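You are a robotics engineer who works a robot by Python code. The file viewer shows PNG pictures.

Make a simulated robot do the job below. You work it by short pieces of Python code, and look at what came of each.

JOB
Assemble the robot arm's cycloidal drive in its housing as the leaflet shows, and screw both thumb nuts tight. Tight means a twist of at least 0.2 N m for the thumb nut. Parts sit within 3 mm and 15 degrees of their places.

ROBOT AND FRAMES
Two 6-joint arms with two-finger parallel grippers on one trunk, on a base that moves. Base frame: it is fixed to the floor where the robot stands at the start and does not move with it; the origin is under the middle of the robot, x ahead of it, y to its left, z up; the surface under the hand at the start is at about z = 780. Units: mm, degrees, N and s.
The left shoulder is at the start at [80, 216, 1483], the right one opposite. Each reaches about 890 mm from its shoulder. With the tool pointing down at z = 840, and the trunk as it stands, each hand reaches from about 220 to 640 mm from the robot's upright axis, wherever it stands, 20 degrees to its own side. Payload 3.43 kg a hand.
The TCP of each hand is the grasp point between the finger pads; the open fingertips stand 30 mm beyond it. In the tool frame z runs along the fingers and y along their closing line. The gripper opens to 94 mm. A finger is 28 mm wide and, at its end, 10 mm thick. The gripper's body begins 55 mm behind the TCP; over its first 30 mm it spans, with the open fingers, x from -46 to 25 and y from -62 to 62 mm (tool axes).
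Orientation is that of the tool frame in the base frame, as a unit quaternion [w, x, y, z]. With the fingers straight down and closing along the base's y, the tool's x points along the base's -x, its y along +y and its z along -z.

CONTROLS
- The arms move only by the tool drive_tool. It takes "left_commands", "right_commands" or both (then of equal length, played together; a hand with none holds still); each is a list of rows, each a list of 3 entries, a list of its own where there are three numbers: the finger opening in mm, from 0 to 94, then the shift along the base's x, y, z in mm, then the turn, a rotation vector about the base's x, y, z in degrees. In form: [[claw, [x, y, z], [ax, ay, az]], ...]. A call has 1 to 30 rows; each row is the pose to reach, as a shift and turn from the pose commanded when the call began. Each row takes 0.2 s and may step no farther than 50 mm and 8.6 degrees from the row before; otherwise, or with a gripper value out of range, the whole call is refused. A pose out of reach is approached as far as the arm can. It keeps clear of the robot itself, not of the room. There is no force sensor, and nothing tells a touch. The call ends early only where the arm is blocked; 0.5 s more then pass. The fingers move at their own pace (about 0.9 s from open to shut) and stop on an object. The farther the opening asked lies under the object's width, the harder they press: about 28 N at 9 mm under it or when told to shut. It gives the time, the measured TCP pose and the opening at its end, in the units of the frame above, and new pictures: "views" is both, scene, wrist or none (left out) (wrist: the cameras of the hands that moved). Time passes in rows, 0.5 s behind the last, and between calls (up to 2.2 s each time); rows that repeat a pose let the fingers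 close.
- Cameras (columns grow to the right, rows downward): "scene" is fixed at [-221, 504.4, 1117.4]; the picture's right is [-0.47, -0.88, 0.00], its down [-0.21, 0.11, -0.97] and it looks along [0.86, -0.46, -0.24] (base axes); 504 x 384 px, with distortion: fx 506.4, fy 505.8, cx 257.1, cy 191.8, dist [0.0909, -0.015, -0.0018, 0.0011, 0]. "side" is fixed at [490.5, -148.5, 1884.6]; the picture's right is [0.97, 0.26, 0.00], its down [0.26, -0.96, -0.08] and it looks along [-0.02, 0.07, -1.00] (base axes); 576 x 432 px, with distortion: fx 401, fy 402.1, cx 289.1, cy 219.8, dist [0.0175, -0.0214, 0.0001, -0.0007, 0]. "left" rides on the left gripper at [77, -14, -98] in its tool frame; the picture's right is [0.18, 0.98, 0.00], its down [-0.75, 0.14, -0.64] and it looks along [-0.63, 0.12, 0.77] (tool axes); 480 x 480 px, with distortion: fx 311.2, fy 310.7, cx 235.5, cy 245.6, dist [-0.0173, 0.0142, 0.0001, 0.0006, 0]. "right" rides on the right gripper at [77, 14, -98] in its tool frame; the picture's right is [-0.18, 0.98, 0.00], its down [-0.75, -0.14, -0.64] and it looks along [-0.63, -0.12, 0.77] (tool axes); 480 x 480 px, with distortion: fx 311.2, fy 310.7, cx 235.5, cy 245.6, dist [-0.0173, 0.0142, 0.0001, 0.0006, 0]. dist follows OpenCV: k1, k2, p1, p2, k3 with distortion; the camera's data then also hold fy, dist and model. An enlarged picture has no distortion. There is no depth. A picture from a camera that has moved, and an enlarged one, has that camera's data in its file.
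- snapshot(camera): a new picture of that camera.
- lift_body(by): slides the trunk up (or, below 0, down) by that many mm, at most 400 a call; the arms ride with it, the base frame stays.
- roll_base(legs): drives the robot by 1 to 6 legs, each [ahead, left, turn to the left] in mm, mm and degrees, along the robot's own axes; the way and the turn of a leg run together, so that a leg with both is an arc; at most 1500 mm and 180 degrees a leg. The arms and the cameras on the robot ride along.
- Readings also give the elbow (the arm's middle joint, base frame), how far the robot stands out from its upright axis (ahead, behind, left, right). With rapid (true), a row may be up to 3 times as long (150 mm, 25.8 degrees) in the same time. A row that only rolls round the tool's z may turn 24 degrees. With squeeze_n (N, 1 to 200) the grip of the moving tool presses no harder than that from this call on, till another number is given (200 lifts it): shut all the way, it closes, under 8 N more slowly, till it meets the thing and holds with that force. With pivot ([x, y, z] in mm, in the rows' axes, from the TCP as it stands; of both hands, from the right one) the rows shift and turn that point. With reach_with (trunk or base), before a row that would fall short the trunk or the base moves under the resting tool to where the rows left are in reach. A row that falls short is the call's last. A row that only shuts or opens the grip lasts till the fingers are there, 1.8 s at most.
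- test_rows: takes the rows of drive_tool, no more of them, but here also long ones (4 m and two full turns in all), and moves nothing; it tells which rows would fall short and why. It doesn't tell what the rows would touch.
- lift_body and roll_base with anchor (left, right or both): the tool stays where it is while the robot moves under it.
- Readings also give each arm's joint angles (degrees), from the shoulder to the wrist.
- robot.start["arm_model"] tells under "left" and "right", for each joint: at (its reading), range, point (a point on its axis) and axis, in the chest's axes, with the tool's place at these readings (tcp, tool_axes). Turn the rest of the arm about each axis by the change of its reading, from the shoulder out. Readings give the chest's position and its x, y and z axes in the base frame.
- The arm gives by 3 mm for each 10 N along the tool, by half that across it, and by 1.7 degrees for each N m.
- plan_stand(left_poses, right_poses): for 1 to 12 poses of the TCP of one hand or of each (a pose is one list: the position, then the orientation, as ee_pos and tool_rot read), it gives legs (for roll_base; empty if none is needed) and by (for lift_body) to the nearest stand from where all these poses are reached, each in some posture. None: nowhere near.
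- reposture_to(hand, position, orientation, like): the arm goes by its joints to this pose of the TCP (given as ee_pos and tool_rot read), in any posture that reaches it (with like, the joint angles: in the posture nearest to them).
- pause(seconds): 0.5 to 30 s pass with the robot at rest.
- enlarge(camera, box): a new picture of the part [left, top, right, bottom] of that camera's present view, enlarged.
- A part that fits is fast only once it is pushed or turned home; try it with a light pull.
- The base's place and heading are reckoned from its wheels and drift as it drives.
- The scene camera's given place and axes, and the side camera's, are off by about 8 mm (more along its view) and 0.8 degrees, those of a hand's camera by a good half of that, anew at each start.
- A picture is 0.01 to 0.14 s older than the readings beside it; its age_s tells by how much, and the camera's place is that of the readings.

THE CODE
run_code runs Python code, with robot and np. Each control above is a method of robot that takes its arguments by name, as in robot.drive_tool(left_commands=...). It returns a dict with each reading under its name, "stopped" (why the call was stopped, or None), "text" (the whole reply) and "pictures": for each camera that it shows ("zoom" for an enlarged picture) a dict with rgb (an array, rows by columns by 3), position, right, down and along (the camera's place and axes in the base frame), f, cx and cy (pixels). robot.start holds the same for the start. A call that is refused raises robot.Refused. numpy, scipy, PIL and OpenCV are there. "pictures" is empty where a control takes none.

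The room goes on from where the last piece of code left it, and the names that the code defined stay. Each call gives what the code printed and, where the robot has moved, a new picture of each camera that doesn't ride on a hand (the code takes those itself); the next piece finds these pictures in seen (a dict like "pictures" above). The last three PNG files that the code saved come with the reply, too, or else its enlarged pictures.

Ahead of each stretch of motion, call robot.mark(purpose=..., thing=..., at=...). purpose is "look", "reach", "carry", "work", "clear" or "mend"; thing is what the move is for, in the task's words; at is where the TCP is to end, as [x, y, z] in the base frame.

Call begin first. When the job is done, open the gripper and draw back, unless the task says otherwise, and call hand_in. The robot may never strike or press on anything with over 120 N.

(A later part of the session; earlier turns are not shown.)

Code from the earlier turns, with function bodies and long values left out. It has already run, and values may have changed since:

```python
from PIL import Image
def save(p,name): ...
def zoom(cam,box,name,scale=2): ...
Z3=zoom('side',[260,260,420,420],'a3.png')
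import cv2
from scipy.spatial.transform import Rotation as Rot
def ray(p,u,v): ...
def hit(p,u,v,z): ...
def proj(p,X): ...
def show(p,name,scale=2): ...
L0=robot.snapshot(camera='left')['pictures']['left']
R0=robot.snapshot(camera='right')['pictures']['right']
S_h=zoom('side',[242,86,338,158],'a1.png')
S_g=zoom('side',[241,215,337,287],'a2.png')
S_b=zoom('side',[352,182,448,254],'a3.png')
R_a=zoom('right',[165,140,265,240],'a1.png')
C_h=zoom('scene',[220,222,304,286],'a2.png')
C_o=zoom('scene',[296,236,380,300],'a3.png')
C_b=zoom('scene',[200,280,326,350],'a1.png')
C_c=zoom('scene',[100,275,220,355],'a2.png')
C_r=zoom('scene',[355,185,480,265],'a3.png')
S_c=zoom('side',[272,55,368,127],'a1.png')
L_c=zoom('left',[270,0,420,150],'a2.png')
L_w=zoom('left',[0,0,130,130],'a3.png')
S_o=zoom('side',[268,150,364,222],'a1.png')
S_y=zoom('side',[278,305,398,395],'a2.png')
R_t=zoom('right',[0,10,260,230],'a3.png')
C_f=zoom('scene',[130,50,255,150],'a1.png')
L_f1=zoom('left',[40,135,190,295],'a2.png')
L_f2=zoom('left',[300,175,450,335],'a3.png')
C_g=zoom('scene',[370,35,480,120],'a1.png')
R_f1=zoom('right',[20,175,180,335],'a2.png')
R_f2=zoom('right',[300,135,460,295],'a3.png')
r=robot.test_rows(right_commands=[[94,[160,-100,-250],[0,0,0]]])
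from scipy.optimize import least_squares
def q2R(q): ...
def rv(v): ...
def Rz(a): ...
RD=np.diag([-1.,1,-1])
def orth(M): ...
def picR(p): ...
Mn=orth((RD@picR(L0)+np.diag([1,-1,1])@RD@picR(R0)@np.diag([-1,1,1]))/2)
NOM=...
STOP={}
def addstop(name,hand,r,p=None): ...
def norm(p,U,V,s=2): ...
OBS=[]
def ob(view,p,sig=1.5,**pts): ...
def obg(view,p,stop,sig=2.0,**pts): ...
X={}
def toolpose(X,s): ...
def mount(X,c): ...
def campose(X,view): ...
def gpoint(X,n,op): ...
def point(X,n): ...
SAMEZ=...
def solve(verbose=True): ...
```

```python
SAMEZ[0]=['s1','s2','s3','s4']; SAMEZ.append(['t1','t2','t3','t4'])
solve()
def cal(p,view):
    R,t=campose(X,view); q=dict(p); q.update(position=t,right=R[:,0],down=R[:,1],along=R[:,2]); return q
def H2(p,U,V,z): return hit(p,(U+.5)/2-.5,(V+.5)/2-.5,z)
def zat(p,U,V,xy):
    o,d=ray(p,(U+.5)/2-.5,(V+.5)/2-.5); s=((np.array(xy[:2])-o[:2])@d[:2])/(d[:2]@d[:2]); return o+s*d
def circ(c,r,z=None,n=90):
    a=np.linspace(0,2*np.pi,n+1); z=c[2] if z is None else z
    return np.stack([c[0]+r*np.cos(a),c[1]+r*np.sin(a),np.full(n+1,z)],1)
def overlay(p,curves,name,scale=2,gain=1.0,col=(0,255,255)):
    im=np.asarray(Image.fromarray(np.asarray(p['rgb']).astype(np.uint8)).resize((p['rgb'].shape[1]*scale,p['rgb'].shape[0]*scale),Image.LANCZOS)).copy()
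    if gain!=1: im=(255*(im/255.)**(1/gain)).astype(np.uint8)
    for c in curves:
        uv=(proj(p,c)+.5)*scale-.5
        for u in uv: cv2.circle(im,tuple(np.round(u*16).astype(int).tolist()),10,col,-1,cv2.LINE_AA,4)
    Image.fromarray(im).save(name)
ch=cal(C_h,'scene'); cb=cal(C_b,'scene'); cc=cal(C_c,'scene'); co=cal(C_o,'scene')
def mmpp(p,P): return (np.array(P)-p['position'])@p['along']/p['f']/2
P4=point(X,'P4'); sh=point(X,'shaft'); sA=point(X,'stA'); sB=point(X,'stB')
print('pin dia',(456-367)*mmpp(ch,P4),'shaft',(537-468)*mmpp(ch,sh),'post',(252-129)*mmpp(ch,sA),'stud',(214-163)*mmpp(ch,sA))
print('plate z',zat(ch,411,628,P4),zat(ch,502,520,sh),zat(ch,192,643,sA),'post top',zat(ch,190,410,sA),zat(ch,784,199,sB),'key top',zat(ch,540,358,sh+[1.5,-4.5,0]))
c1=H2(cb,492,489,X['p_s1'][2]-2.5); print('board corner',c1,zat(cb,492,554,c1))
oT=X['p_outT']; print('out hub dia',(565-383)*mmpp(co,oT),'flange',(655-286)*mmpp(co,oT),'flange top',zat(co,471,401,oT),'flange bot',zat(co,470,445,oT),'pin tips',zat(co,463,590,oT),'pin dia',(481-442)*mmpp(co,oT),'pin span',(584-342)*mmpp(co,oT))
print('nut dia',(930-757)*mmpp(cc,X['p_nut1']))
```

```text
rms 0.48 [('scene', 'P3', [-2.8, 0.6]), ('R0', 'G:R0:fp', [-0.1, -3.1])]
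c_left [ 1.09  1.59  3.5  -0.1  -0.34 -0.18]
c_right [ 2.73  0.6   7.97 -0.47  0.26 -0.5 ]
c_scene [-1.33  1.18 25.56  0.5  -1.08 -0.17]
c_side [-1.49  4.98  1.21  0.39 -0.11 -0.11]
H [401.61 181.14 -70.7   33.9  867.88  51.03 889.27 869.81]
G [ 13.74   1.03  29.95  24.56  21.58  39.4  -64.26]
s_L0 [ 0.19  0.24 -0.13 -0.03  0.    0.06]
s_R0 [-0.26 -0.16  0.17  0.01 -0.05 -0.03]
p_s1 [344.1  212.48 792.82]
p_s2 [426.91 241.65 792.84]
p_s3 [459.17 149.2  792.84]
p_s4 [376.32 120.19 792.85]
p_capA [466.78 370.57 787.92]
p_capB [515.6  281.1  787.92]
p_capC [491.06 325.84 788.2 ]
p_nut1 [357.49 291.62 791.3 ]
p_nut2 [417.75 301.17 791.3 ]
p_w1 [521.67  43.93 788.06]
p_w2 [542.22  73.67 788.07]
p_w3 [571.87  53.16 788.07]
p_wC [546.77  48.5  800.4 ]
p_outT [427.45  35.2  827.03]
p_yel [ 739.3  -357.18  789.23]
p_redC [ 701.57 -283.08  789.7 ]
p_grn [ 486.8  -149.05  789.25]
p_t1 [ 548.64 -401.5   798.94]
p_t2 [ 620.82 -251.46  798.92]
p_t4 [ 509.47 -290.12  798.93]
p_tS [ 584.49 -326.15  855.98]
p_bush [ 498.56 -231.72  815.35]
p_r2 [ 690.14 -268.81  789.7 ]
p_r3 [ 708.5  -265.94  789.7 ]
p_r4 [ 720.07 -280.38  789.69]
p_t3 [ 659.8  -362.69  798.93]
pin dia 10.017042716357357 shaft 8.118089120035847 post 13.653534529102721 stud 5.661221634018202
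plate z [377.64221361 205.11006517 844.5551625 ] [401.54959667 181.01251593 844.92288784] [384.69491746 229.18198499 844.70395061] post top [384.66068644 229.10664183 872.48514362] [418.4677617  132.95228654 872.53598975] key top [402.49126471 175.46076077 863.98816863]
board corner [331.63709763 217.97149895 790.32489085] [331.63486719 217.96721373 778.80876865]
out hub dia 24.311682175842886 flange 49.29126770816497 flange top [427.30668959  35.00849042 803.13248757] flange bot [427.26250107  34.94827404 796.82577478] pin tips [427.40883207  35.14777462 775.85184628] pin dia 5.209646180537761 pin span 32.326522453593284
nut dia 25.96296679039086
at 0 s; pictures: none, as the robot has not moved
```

```python
def tri(*obs):
    A=np.zeros((3,3)); b=np.zeros(3); rs=[]
    for view,p,U,V,s in obs:
        R,t=campose(X,view); d=R@np.r_[norm(p,U,V,s),1]; d/=np.linalg.norm(d); M=np.eye(3)-np.outer(d,d); A+=M; b+=M@t; rs.append((M,t))
    P=np.linalg.solve(A,b); return P.round(1),[round(float(np.linalg.norm(M@(P-t))),2) for M,t in rs]
SP=robot.start['pictures']['side']; CP=robot.start['pictures']['scene']
TA=np.radians(19.3); TN=np.array([np.cos(TA),np.sin(TA)]); TB=np.array([-np.sin(TA),np.cos(TA)])
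def ab(P): return np.array([P[:2]@TN,P[:2]@TB,P[2]]).round(1)
for n,o in dict(Lbr=[('scene',C_h,520,232,2),('side',S_b,162,193,2)],Ltr=[('scene',C_f,643,428,2),('side',SP,459,177,1)],Tbl=[('side',S_b,218,802,2),('scene',CP,309,224,1)],Ttl=[('scene',CP,257,103,1),('side',SP,466,242,1)],Tbr=[('scene',C_r,383,125,2),('side',Z3,822,803,2)]).items():
    P,e=tri(*o); print(n,P,e,ab(P))
sb=cal(S_b,'side'); sg=cal(S_g,'side'); ra=cal(R_a,'R0')
for n,P in dict(blue=H2(sb,589,432,789.5),yel=X['p_yel'],red=X['p_redC'],grn=X['p_grn'],out=X['p_outT'],cap=X['p_capC'],n1=X['p_nut1'],n2=X['p_nut2'],H=sh,tS=X['p_tS'],t2=X['p_t2'],t3=X['p_t3'],bush=X['p_bush'],trayA=H2(sg,790,310,805),trayB=H2(sg,765,690,805),sill=H2(sb,1030,400,850)).items(): print(n,P.round(1),ab(P))
from scipy.ndimage import map_coordinates,gaussian_filter
def edges(p,C,rng=6,sm=1.0):
    # C: N x 3 polyline; returns uv of strongest colour edge along normals, normals, strength
    uv=proj(p,C); tg=np.gradient(uv,axis=0); nn=np.stack([tg[:,1],-tg[:,0]],1); nn/=np.linalg.norm(nn,axis=1)[:,None]+1e-9
    if '_g' not in p: p['_g']=[gaussian_filter(p['rgb'][...,k].astype(float),sm) for k in range(3)]
    s=np.arange(-rng-1,rng+1.01,.25); P=uv[:,None]+s[None,:,None]*nn[:,None]
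    v=np.stack([map_coordinates(g,[P[...,1],P[...,0]],order=1,mode='nearest') for g in p['_g']],-1)
    g=np.linalg.norm(v[:,8:]-v[:,:-8],axis=-1); s=s[4:-4]; g=gaussian_filter(g,(0,1.5))
    k=g.argmax(1); ok=(k>0)&(k<len(s)-1)&(uv[:,0]>3)&(uv[:,1]>3)&(uv[:,0]<p['rgb'].shape[1]-4)&(uv[:,1]<p['rgb'].shape[0]-4)
    return uv+s[k][:,None]*nn,nn,g.max(1)*ok
def fit(items,x0,free=None,rngs=(10,5,3),thr=8,prior=None,verbose=True):
    # items: list of (calibrated picture, model(x)->list of polylines)
    x=np.array(x0,float); free=list(range(len(x))) if free is None else free
    for rng in rngs:
        E=[[edges(p,C,rng) for C in m(x)] for p,m in items]
        def res(v):
            y=x.copy(); y[free]=v; o=[]
            for (p,m),e in zip(items,E):
                for C,(uv,nn,g) in zip(m(y),e): o.append((((proj(p,C)-uv)*nn).sum(1))[g>thr])
            if prior is not None: o.append(prior(y))
            return np.concatenate(o)
        s=least_squares(res,x[free],loss='cauchy',f_scale=.7); x[free]=s.x
    r=s.fun
    if verbose: print('fit',x.round(2),'n',len(r),'med',np.median(np.abs(r)).round(2),'inl',(np.abs(r)<1).mean().round(2))
    return x
def pol(r,a): a=np.radians(a); return np.array([r*np.cos(a),r*np.sin(a),0])
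def discshape(e,rr,n=180):
    t=np.linspace(0,2*np.pi,n+1); R=34.
    z=R*np.exp(1j*t)+e*np.exp(7j*t); d=1j*R*np.exp(1j*t)+7j*e*np.exp(7j*t); z=z+1j*d/np.abs(d)*rr
    return np.stack([z.real,z.imag,0*t],1)   # lobe along +x
def discmodel(x,off):
    c=np.array(x[:3]); out=[c+discshape(x[4],x[5])@Rz(x[3]).T,circ(c,x[6],n=60)]
    return out+[circ(c+pol(x[7],x[3]+off+60*k),x[8],n=30) for k in range(6)]
xr=fit([(ra,lambda x:discmodel(x,0))],[701.57,-283.08,789.7,8.3,2.5,5.5,11.5,18.5,5.5],free=[0,1,3,4,5,6,7,8])
overlay(ra,discmodel(xr,0),'a1.png')
b=H2(sb,589,432,789.5)
xb=fit([(sb,lambda x:discmodel(x,30))],[b[0],b[1],789.5,21,2.5,5.5,11.5,18.5,5.5],free=[0,1,3,4,5,6,7,8],rngs=(4,3,2))
overlay(sb,discmodel(xb,30),'a2.png')
```

```text
Lbr [652.7  46.7 784.3] [0.03, 0.03] [ 631.5 -171.7  784.3]
Ltr [ 795.1   94.4 1043.4] [1.14, 1.14] [ 781.6 -173.7 1043.4]
Tbl [696.8 -87.1 790.4] [1.78, 1.78] [ 628.9 -312.5  790.4]
Ttl [ 839.5  -35.8 1044.5] [0.89, 0.89] [ 780.5 -311.3 1044.5]
Tbr [ 837.6 -479.8  785.3] [0.31, 0.31] [ 631.9 -729.7  785.3]
blue [759.2  17.7 789.5] [ 722.4 -234.2  789.5]
yel [ 739.3 -357.2  789.2] [ 579.7 -581.5  789.2]
red [ 701.6 -283.1  789.7] [ 568.6 -499.   789.7]
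grn [ 486.8 -149.   789.2] [ 410.2 -301.6  789.2]
out [427.4  35.2 827. ] [ 415.1 -108.1  827. ]
cap [491.1 325.8 788.2] [571.2 145.2 788.2]
n1 [357.5 291.6 791.3] [433.8 157.1 791.3]
n2 [417.8 301.2 791.3] [493.8 146.2 791.3]
H [401.6 181.1 869.8] [438.9  38.2 869.8]
tS [ 584.5 -326.2  856. ] [ 443.8 -501.   856. ]
t2 [ 620.8 -251.5  798.9] [ 502.8 -442.5  798.9]
t3 [ 659.8 -362.7  798.9] [ 502.8 -560.4  798.9]
bush [ 498.6 -231.7  815.4] [ 394.  -383.5  815.4]
trayA [ 525.9 -109.7  805. ] [ 460.  -277.4  805. ]
trayB [ 542.  -192.8  805. ] [ 447.9 -361.1  805. ]
sill [834.2  39.5 850. ] [ 800.4 -238.4  850. ]
fit [ 701.88 -283.3   789.7     8.78    2.46    5.77   11.53   18.45    5.48] n 427 med 0.24 inl 0.99
fit [759.07  17.88 789.5   21.99   2.47   5.76  11.58  18.45   5.61] n 426 med 0.21 inl 1.0
at 0 s; pictures: a1.png, a2.png
```

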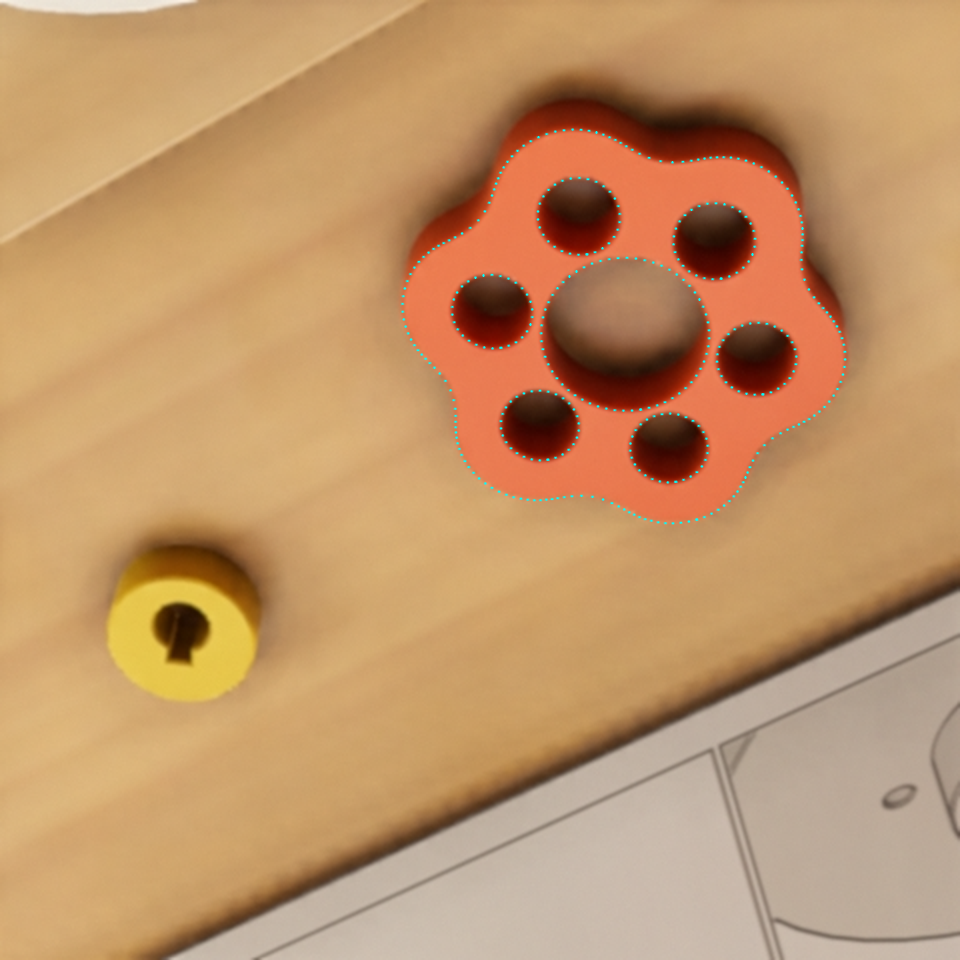

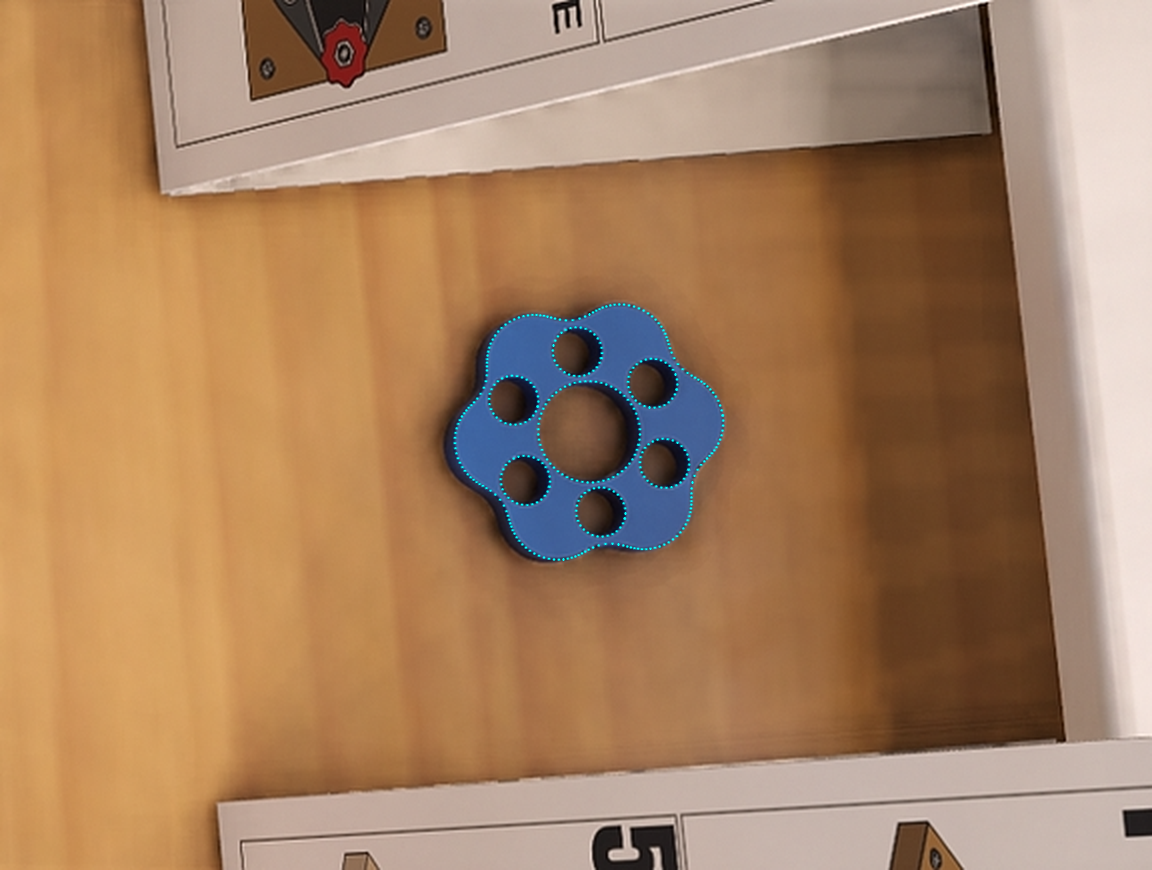

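```python
def seg(a,b,n=8): return np.linspace(a,b,n)
def cammodel(x):
    # x: hole centre xyz, key angle, signed ecc, Rout, Rhole, key half width, key depth
    c=np.array(x[:3]); R=Rz(x[3]); a=np.radians(np.linspace(35,325,40))
    L=[circ(np.array([x[4],0,0]),x[5],n=70),np.stack([x[6]*np.cos(a),x[6]*np.sin(a),0*a],1),
       seg([4.6,x[7],0],[x[8]-.4,x[7],0],5),seg([4.6,-x[7],0],[x[8]-.4,-x[7],0],5),seg([x[8],x[7]-.4,0],[x[8],-x[7]+.4,0],7)]
    return [c+l@R.T for l in L]
R_y=zoom('right',[150,170,230,250],'a3.png',1); ry=cal(R_y,'R0')
y0=H2(ra,181,630,789.25)
xy_=fit([(ry,cammodel)],[y0[0],y0[1],789.25,-14,2.5,11,4.4,2,6.5],free=[0,1,3,4,5,6,7,8],rngs=(4,3,2))
g0=H2(sg,566,431,789.25)
xg=fit([(sg,cammodel)],[g0[0],g0[1],789.25,170,-2.5,11,4.4,2,6.5],free=[0,1,3,4,5,6,7,8],rngs=(3,2,2))
def crop(p,P,half,name,curves=[],scale=6,gain=1.0):
    u,v=np.round(proj(p,P)).astype(int); u0=max(0,u-half); v0=max(0,v-half)
    q={k:w for k,w in p.items() if k!='_g'}; q['rgb']=p['rgb'][v0:v+half,u0:u+half]; q['cx']=p['cx']-u0; q['cy']=p['cy']-v0
    overlay(q,curves,name,scale,gain)
crop(ry,y0,70,'a1.png',cammodel(xy_)); crop(sg,g0,40,'a2.png',cammodel(xg),10)
lc=cal(L_c,'L0')
def capmodel(x):
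    c=np.array(x[:3]); up=np.array([0,0,.3])
    return [circ(c+up,x[4]),circ(c+up,x[5]),circ(c+pol(x[6],x[3]),x[7],n=30),circ(c-pol(x[6],x[3]),x[7],n=30)]
xc=fit([(lc,capmodel)],[491.06,325.84,787.9,-61.4,12.5,16.5,51,3.5],free=[0,1,3,4,5,6,7],rngs=(5,3,2),thr=4)
overlay(lc,capmodel(xc),'a3.png',gain=1.8)
for U,V in [(450,171),(485,521),(300,282),(600,161),(800,147),(700,405),(250,540),(66,465),(895,200)]:
    print((Rz(xc[3]).T@(H2(lc,U,V,787.9)-xc[:3])).round(1))
print('cap bottom',zat(cc,88,422,H2(cc,86,372,787.9)),zat(cc,649,190,H2(cc,649,148,787.9)))
```

```text
fit [ 737.06 -356.76  789.25  -18.38    2.54   10.72    4.2     1.73    6.52] n 125 med 0.24 inl 0.97
fit [ 484.26 -148.69  789.25  170.33   -2.48   10.84    4.26    1.89    6.44] n 128 med 0.23 inl 1.0
fit [491.32 325.84 787.9  -61.45  12.32  16.5   51.1    3.8 ] n 232 med 0.04 inl 0.96
[  0.  -24.8   0. ]
[-0.6 24.   0. ]
[ 22.9 -17.8   0. ]
[-20.8 -19.3   0. ]
[-48.4 -12.1   0. ]
[-33.9  17.5   0. ]
[35.8 15.1  0. ]
[61.8 -4.6  0. ]
[-61.7  -1.1   0. ]
cap bottom [467.65619872 381.41365116 779.03489383] [511.50313369 271.16061722 779.62899458]
at 0 s; pictures: a1.png, a2.png, a3.png
```

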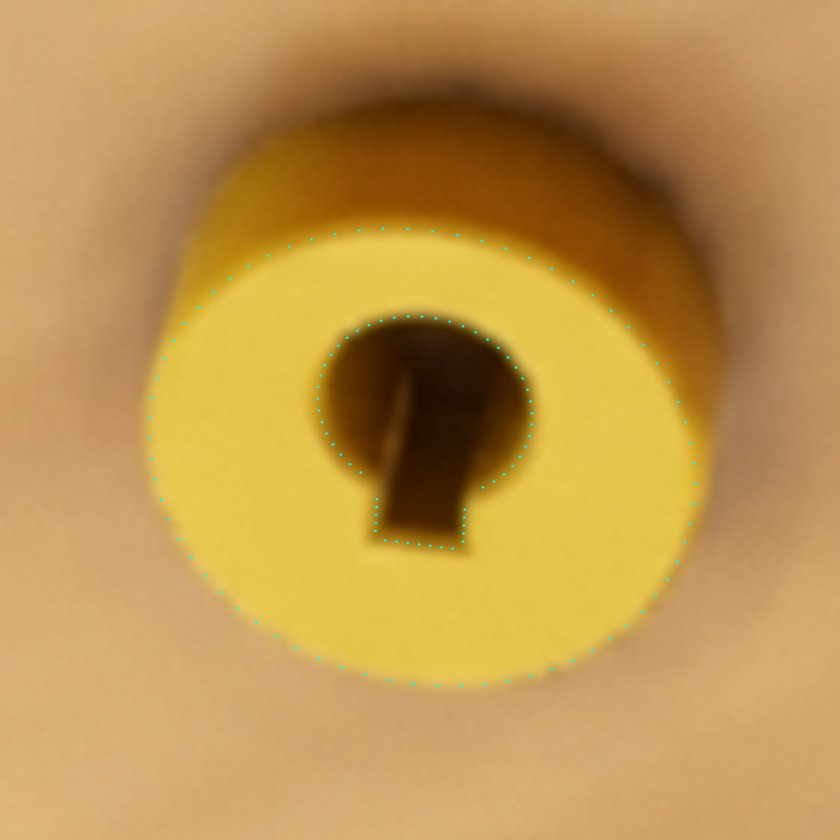

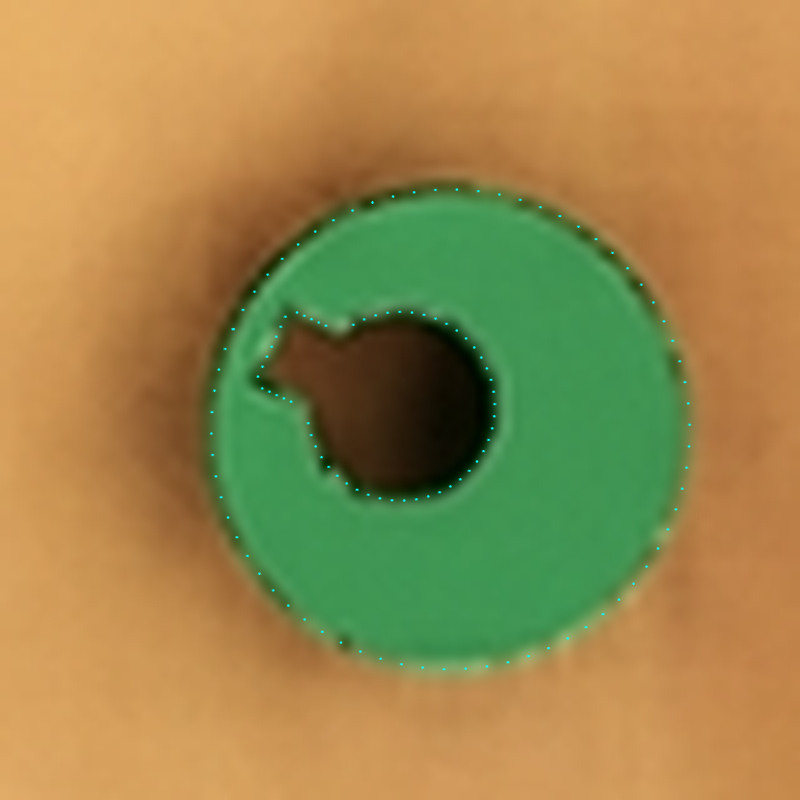

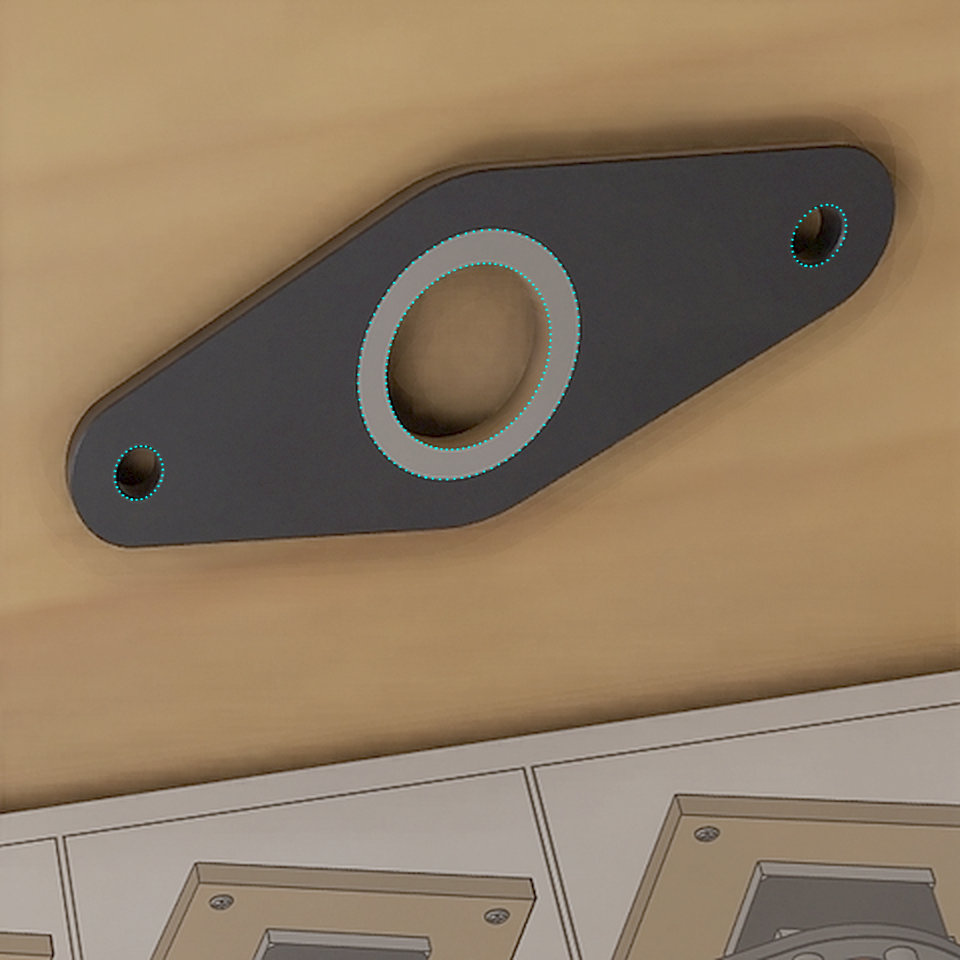

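```python
def ik(sh,P):
    d=np.hypot(P[0]-sh[0],P[1]-sh[1]); dz=P[2]+205-sh[2]; D=np.hypot(d,dz)
    if D>684: return 'far %.0f'%D
    el=np.degrees(np.arctan2(dz,d))+np.degrees(np.arccos((320**2+D*D-364**2)/(2*320*D)))
    return 'd%.0f D%.0f elev%.0f'%(d,D,el)
bx,by,bh,S=65.6,-51.2,31.3,1398
shL=np.array([bx,by,S])+Rz(bh)@[80,216,0]; shR=np.array([bx,by,S])+Rz(bh)@[80,-216,0]
for n,P in dict(yel=[739,-357,811],yelup=[739,-357,900],red=[702,-283,815],grn=[487,-149,811],grnup=[487,-149,920],blue=[759,18,813],H=[402,181,878],Hup=[402,181,945]).items(): print('R',n,ik(shR,P))
for n,P in dict(out=[427,35,840],outup=[427,35,950],cap=[491,326,811],n1=[357,292,812],n1up=[357,292,940],H=[402,181,900],Hup=[402,181,965],sA=[385,229,930]).items(): print('L',n,ik(shL,P))
pins=np.array([pol(34,-70.7+360/7*k)[:2] for k in range(7)])
def clr(c,psi,h0,h1,obs=pins,r=5):
    q=(obs-c[:2])@Rz(psi)[:2,:2]; dx=np.maximum(np.abs(q[:,0])-14,0); dy=np.maximum(np.maximum(np.abs(q[:,1])-h1,h0-np.abs(q[:,1])),0)
    return np.hypot(dx,dy).min()-r
for psi in np.arange(-40,141,10): print(psi,round(clr(pol(2.5,-70.7),psi,11,23.5),1),round(clr(pol(-2.5,-70.7),psi,11,23.5),1),end=' | ')
sh_=cal(S_h,'side')
def keymodel(a,z=864.5,hw=1.5,dp=6.0):
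    R=Rz(a); c=np.r_[sh[:2],0]
    L=[seg([4,hw,z],[dp,hw,z]),seg([4,-hw,z],[dp,-hw,z]),seg([dp,hw,z],[dp,-hw,z]),seg([dp,hw,z],[dp,hw,844.7],20),seg([dp,-hw,z],[dp,-hw,844.7],20),circ([0,0,869.8],2.8,n=30)]
    return [c+l@R.T for l in L]
crop(sh_,sh-[0,0,10],35,'a1.png',keymodel(-70.7),12,1.6); crop(ch,sh-[0,0,12],70,'a2.png',keymodel(-70.7),6,1.6)
```

```text
R yel d519 D644 elev-15
R yelup d519 D596 elev2
R red d464 D599 elev-8
R grn d245 D454 elev-5
R grnup d245 D367 elev15
R blue d555 D673 elev-23
R H d406 D514 elev7
R Hup d406 D476 elev18
L out d429 D555 elev-1
L outup d429 D493 elev18
L cap d493 D624 elev-12
L n1 d355 D521 elev-3
L n1up d355 D436 elev20
L H d380 D480 elev12
L Hup d380 D443 elev23
L sA d367 D452 elev17
-40 3.9 -0.6 | -30 3.2 1.0 | -20 1.0 2.6 | -10 -0.8 3.3 | 0 0.7 2.9 | 10 2.6 0.4 | 20 3.0 -0.4 | 30 2.5 0.9 | 40 0.4 3.0 | 50 -0.9 3.2 | 60 1.6 2.4 | 70 3.5 0.7 | 80 3.8 -0.4 | 90 2.8 1.4 | 100 0.8 3.3 | 110 0.5 4.6 | 120 1.1 3.1 | 130 3.0 1.2 | 140 3.9 -0.6 |
at 0 s; pictures: a1.png, a2.png
```

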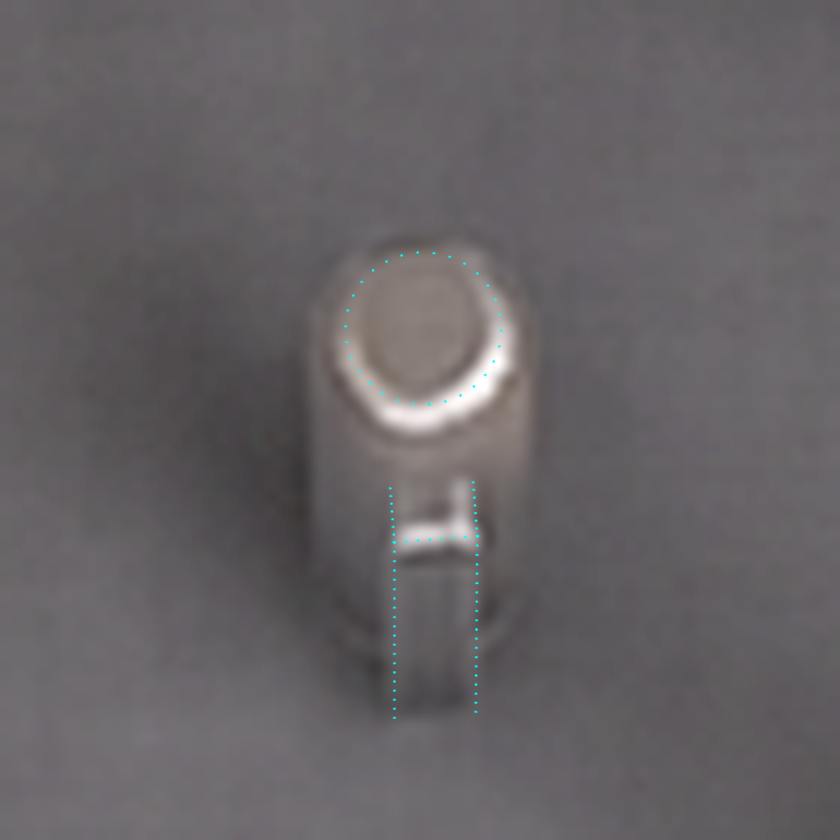

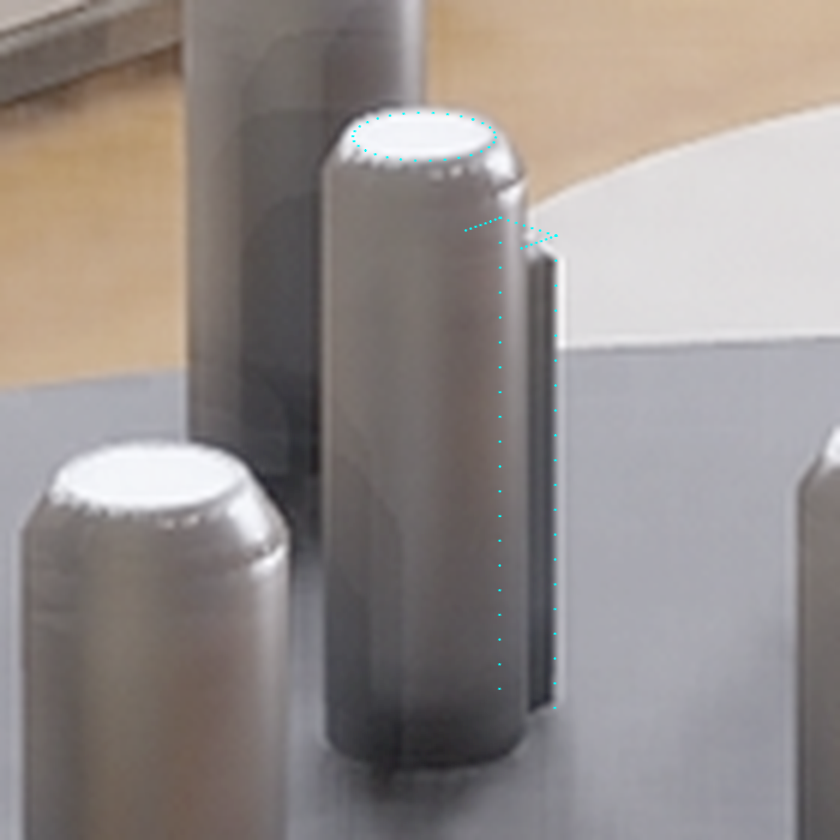

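```python
th=np.radians(bh); D=np.array([bx,by,0]); v=Rz(-bh/2)@D*(th/2)/np.sin(th/2)
robot.mark(purpose='reach',thing='yellow cam',at=[739,-357,811])
r=robot.roll_base(legs=[[float(v[0]),float(v[1]),bh]]); print(r['text'])
if r['stopped'] is None:
    r=robot.lift_body(by=-85); print(r['text'])
rB=r
```

```text
time_s: 2.1
left_ee_pos: [402.2, 420.5, 1046.1]
left_tool_rot: [-0.001, -0.27, 0.963, 0.0]
left_opening: 94.1
left_joint angles: [1.5, 18.3, 0.0, 96.5, 0.0, -114.9, -1.5]
left_elbow: [145.7, 252.7, 1149.9]
right_ee_pos: [696.9, 31.1, 1069.4]
right_tool_rot: [0.001, -0.271, 0.963, -0.001]
right_opening: 93.8
right_joint angles: [4.8, 27.5, 0.0, 86.5, 0.0, -114.1, -4.8]
right_elbow: [422.2, -106.1, 1179.5]
trunk travel left (down, up): [-814.0, 26.0]
robot x, y, heading: [65.3, -50.7, 30.9]
stands out: [629.0, 385.0, 350.0, 365.0]
chest position: [63.7, -51.8, 1481.5]
chest axes: [[0.8544, 0.5196, 0.0006], [-0.5196, 0.8544, 0.0], [-0.0005, -0.0003, 1.0]]
time_s: 3.7
left_ee_pos: [402.2, 419.8, 960.6]
left_tool_rot: [-0.001, -0.27, 0.963, 0.0]
left_opening: 94.1
left_joint angles: [1.6, 18.2, 0.0, 96.4, 0.0, -114.6, -1.6]
left_elbow: [145.6, 256.5, 1070.0]
right_ee_pos: [697.7, 30.7, 984.2]
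right_tool_rot: [0.001, -0.271, 0.963, -0.001]
right_opening: 93.8
right_joint angles: [4.8, 27.4, 0.0, 86.4, 0.0, -113.9, -4.8]
right_elbow: [422.8, -106.2, 1094.2]
trunk travel left (down, up): [-729.0, 111.0]
robot x, y, heading: [65.4, -50.6, 30.9]
stands out: [630.0, 385.0, 350.0, 365.0]
chest position: [63.8, -52.2, 1399.9]
chest axes: [[0.8547, 0.5191, -0.0002], [-0.5191, 0.8547, 0.0], [0.0002, 0.0001, 1.0]]
at 4 s; pictures: scene, side
```

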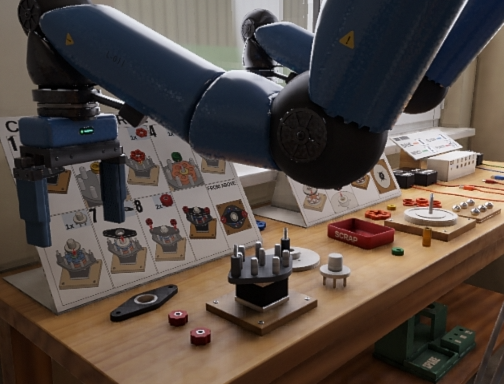

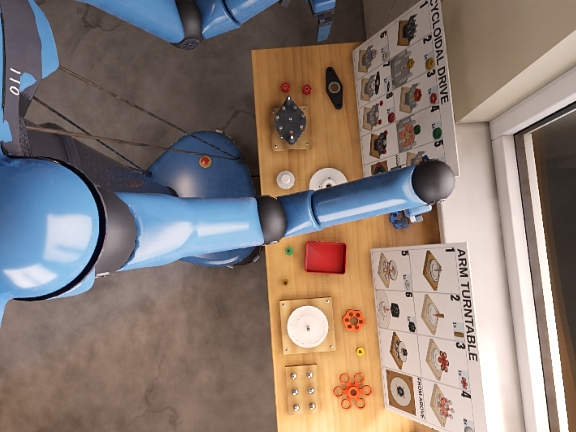

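```python
R1=robot.snapshot(camera='right')['pictures']['right']; L1=robot.snapshot(camera='left')['pictures']['left']
addstop('R1','right',rB,R1); addstop('L1','left',rB,L1)
X['odo']=np.zeros(3); BC=np.array([65.4,-50.6,0])
def r2w(R,t,X=X):
    o=X['odo']; Q=Rz(o[2]); return Q@R,Q@(t-BC)+BC+[o[0],o[1],0]
def toolpose(X,s):
    S=STOP[s]; d=X.get('s_'+s,np.zeros(6)); R,t=rv(d[3:])@S['R'],S['t']+d[:3]
    return (R,t) if s in('L0','R0') else r2w(R,t,X)
FULL={'scene':CP,'side':SP,'left':L0,'right':R0}
def zoomat(view,P,half,name=None,scale=2):
    cam=view if view in('scene','side') else STOP[view]['hand']
    u,v=proj(cal(FULL[cam],view),P); H,W=FULL[cam]['rgb'].shape[:2]; hw=half*W/H
    u=np.clip(u,hw,W-hw); v=np.clip(v,half,H-half)
    p=robot.enlarge(camera=cam,box=[int(round(u-hw)),int(round(v-half)),int(round(u+hw)),int(round(v+half))])['pictures']['zoom']
    if name: show(p,name,scale)
    return p
show(R1,'a1.png'); show(L1,'a2.png')
R1b=zoomat('R1',xb[:3],55,'a3.png')
```

```text
R1 cam-vs-reading [ 0.12  1.51 -0.99] [ 0.08  0.13 -0.06]
L1 cam-vs-reading [-1.22  0.76 -0.67] [ 0.   -0.17 -0.13]
at 4 s; pictures: a1.png, a2.png, a3.png
```

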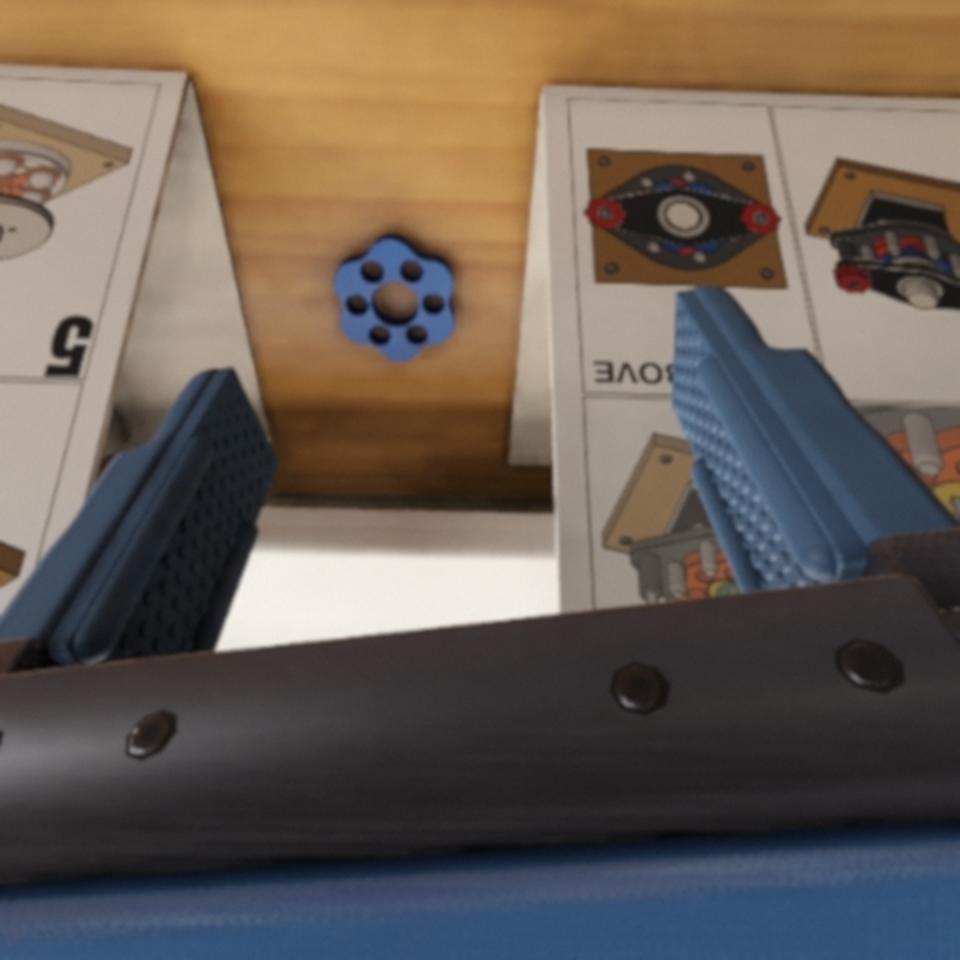

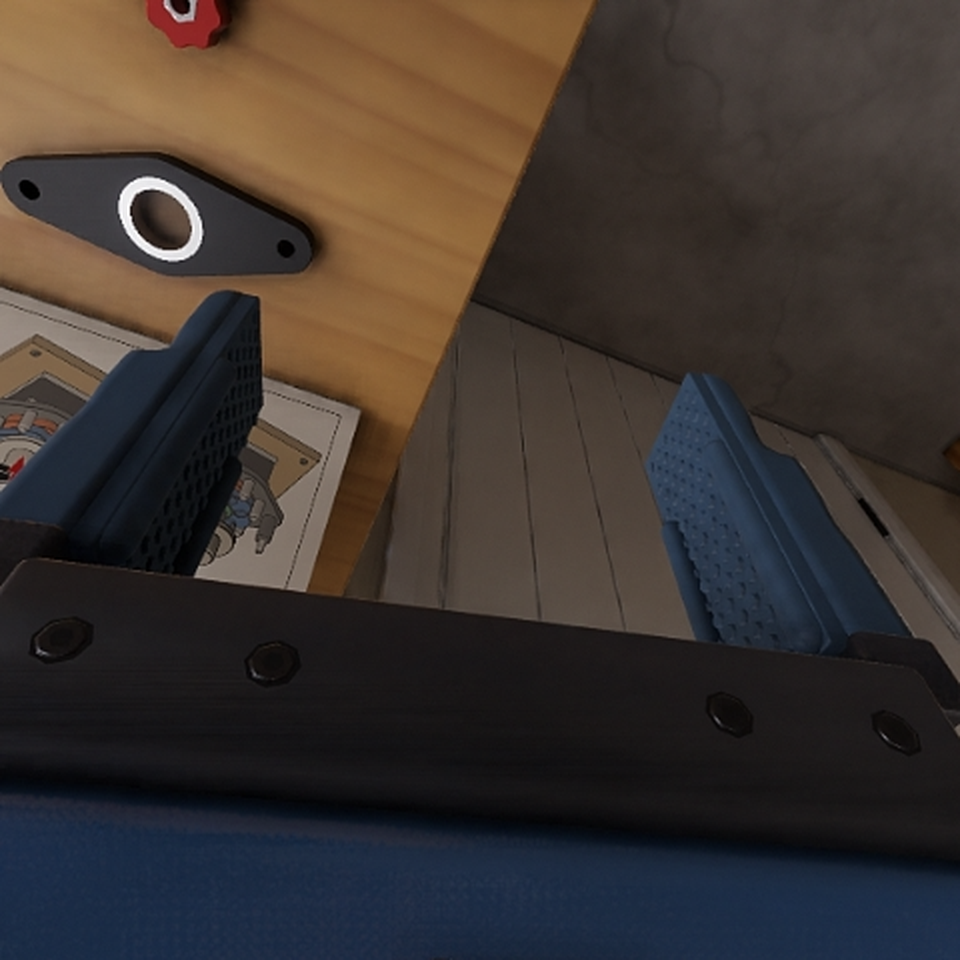

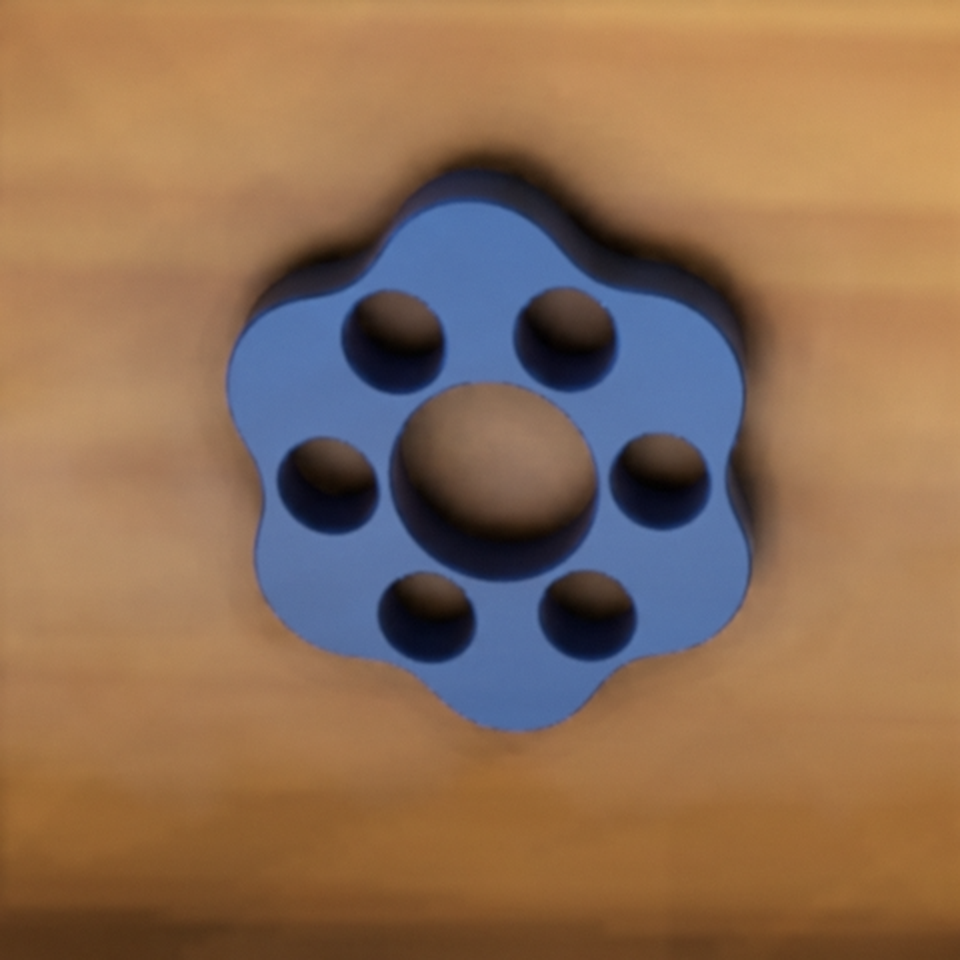

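```python
def obfit(view,p,sig_mm=.08,**pts):
    R,t=campose(X,view)
    for n,P in pts.items():
        for i in [i for i,o in enumerate(OBS) if o[0]==view and o[1]==n][::-1]: OBS.pop(i)
        q=R.T@(np.array(P)-t); OBS.append((view,n,q[:2]/q[2],sig_mm/q[2]))
def dfit(view,p,x0,off,free=[0,1,2,3],rngs=(14,8,4,3),**k):
    q=cal(p,view); x=np.r_[x0[:4],2.47,5.76,11.55,18.45,5.5]
    return fit([(q,lambda x:discmodel(x,off))],x,free=free,rngs=rngs,**k)
for s in STOP: X.setdefault('s_'+s,np.zeros(6))
b1=H2(cal(R1b,'R1'),495,484,789.5)
xb1=dfit('R1',R1b,np.r_[b1,22],30); print(xb[:4])
def dpts(x,pre): return {pre+str(k):x[:3]+pol(25,x[3]+120*k) for k in range(3)}
obfit('R1',R1b,**dpts(xb1,'bl')); obfit('side',S_b,.15,**dpts(xb,'bl'))
OBS[:]=[o for o in OBS if o[1] not in('r2','r3','r4')]
S_r=zoomat('side',xr[:3],36); xr2=dfit('side',S_r,xr,0,free=[0,1,3],rngs=(4,3,2))
obfit('side',S_r,.15,redC=xr2[:3],**dpts(xr2,'rd')); obfit('R0',R_a,redC=xr[:3],**dpts(xr,'rd'))
SAMEZ[4]=['redC','rd0','rd1','rd2','bl0','bl1','bl2']
L1c=zoom('left',[0,20,170,190],'a1.png'); C_f1=zoom('scene',[5,125,165,255],'a2.png'); S_t=zoom('side',[262,292,366,370],'a3.png')
```

```text
fit [759.13  18.71 789.5   22.17   2.47   5.76  11.55  18.45   5.5 ] n 428 med 0.27 inl 0.98
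[759.07017018  17.88048585 789.5         21.99499377]
fit [ 701.86 -283.3   789.7     8.75    2.47    5.76   11.55   18.45    5.5 ] n 427 med 0.24 inl 0.99
at 4 s; pictures: a1.png, a2.png, a3.png
```

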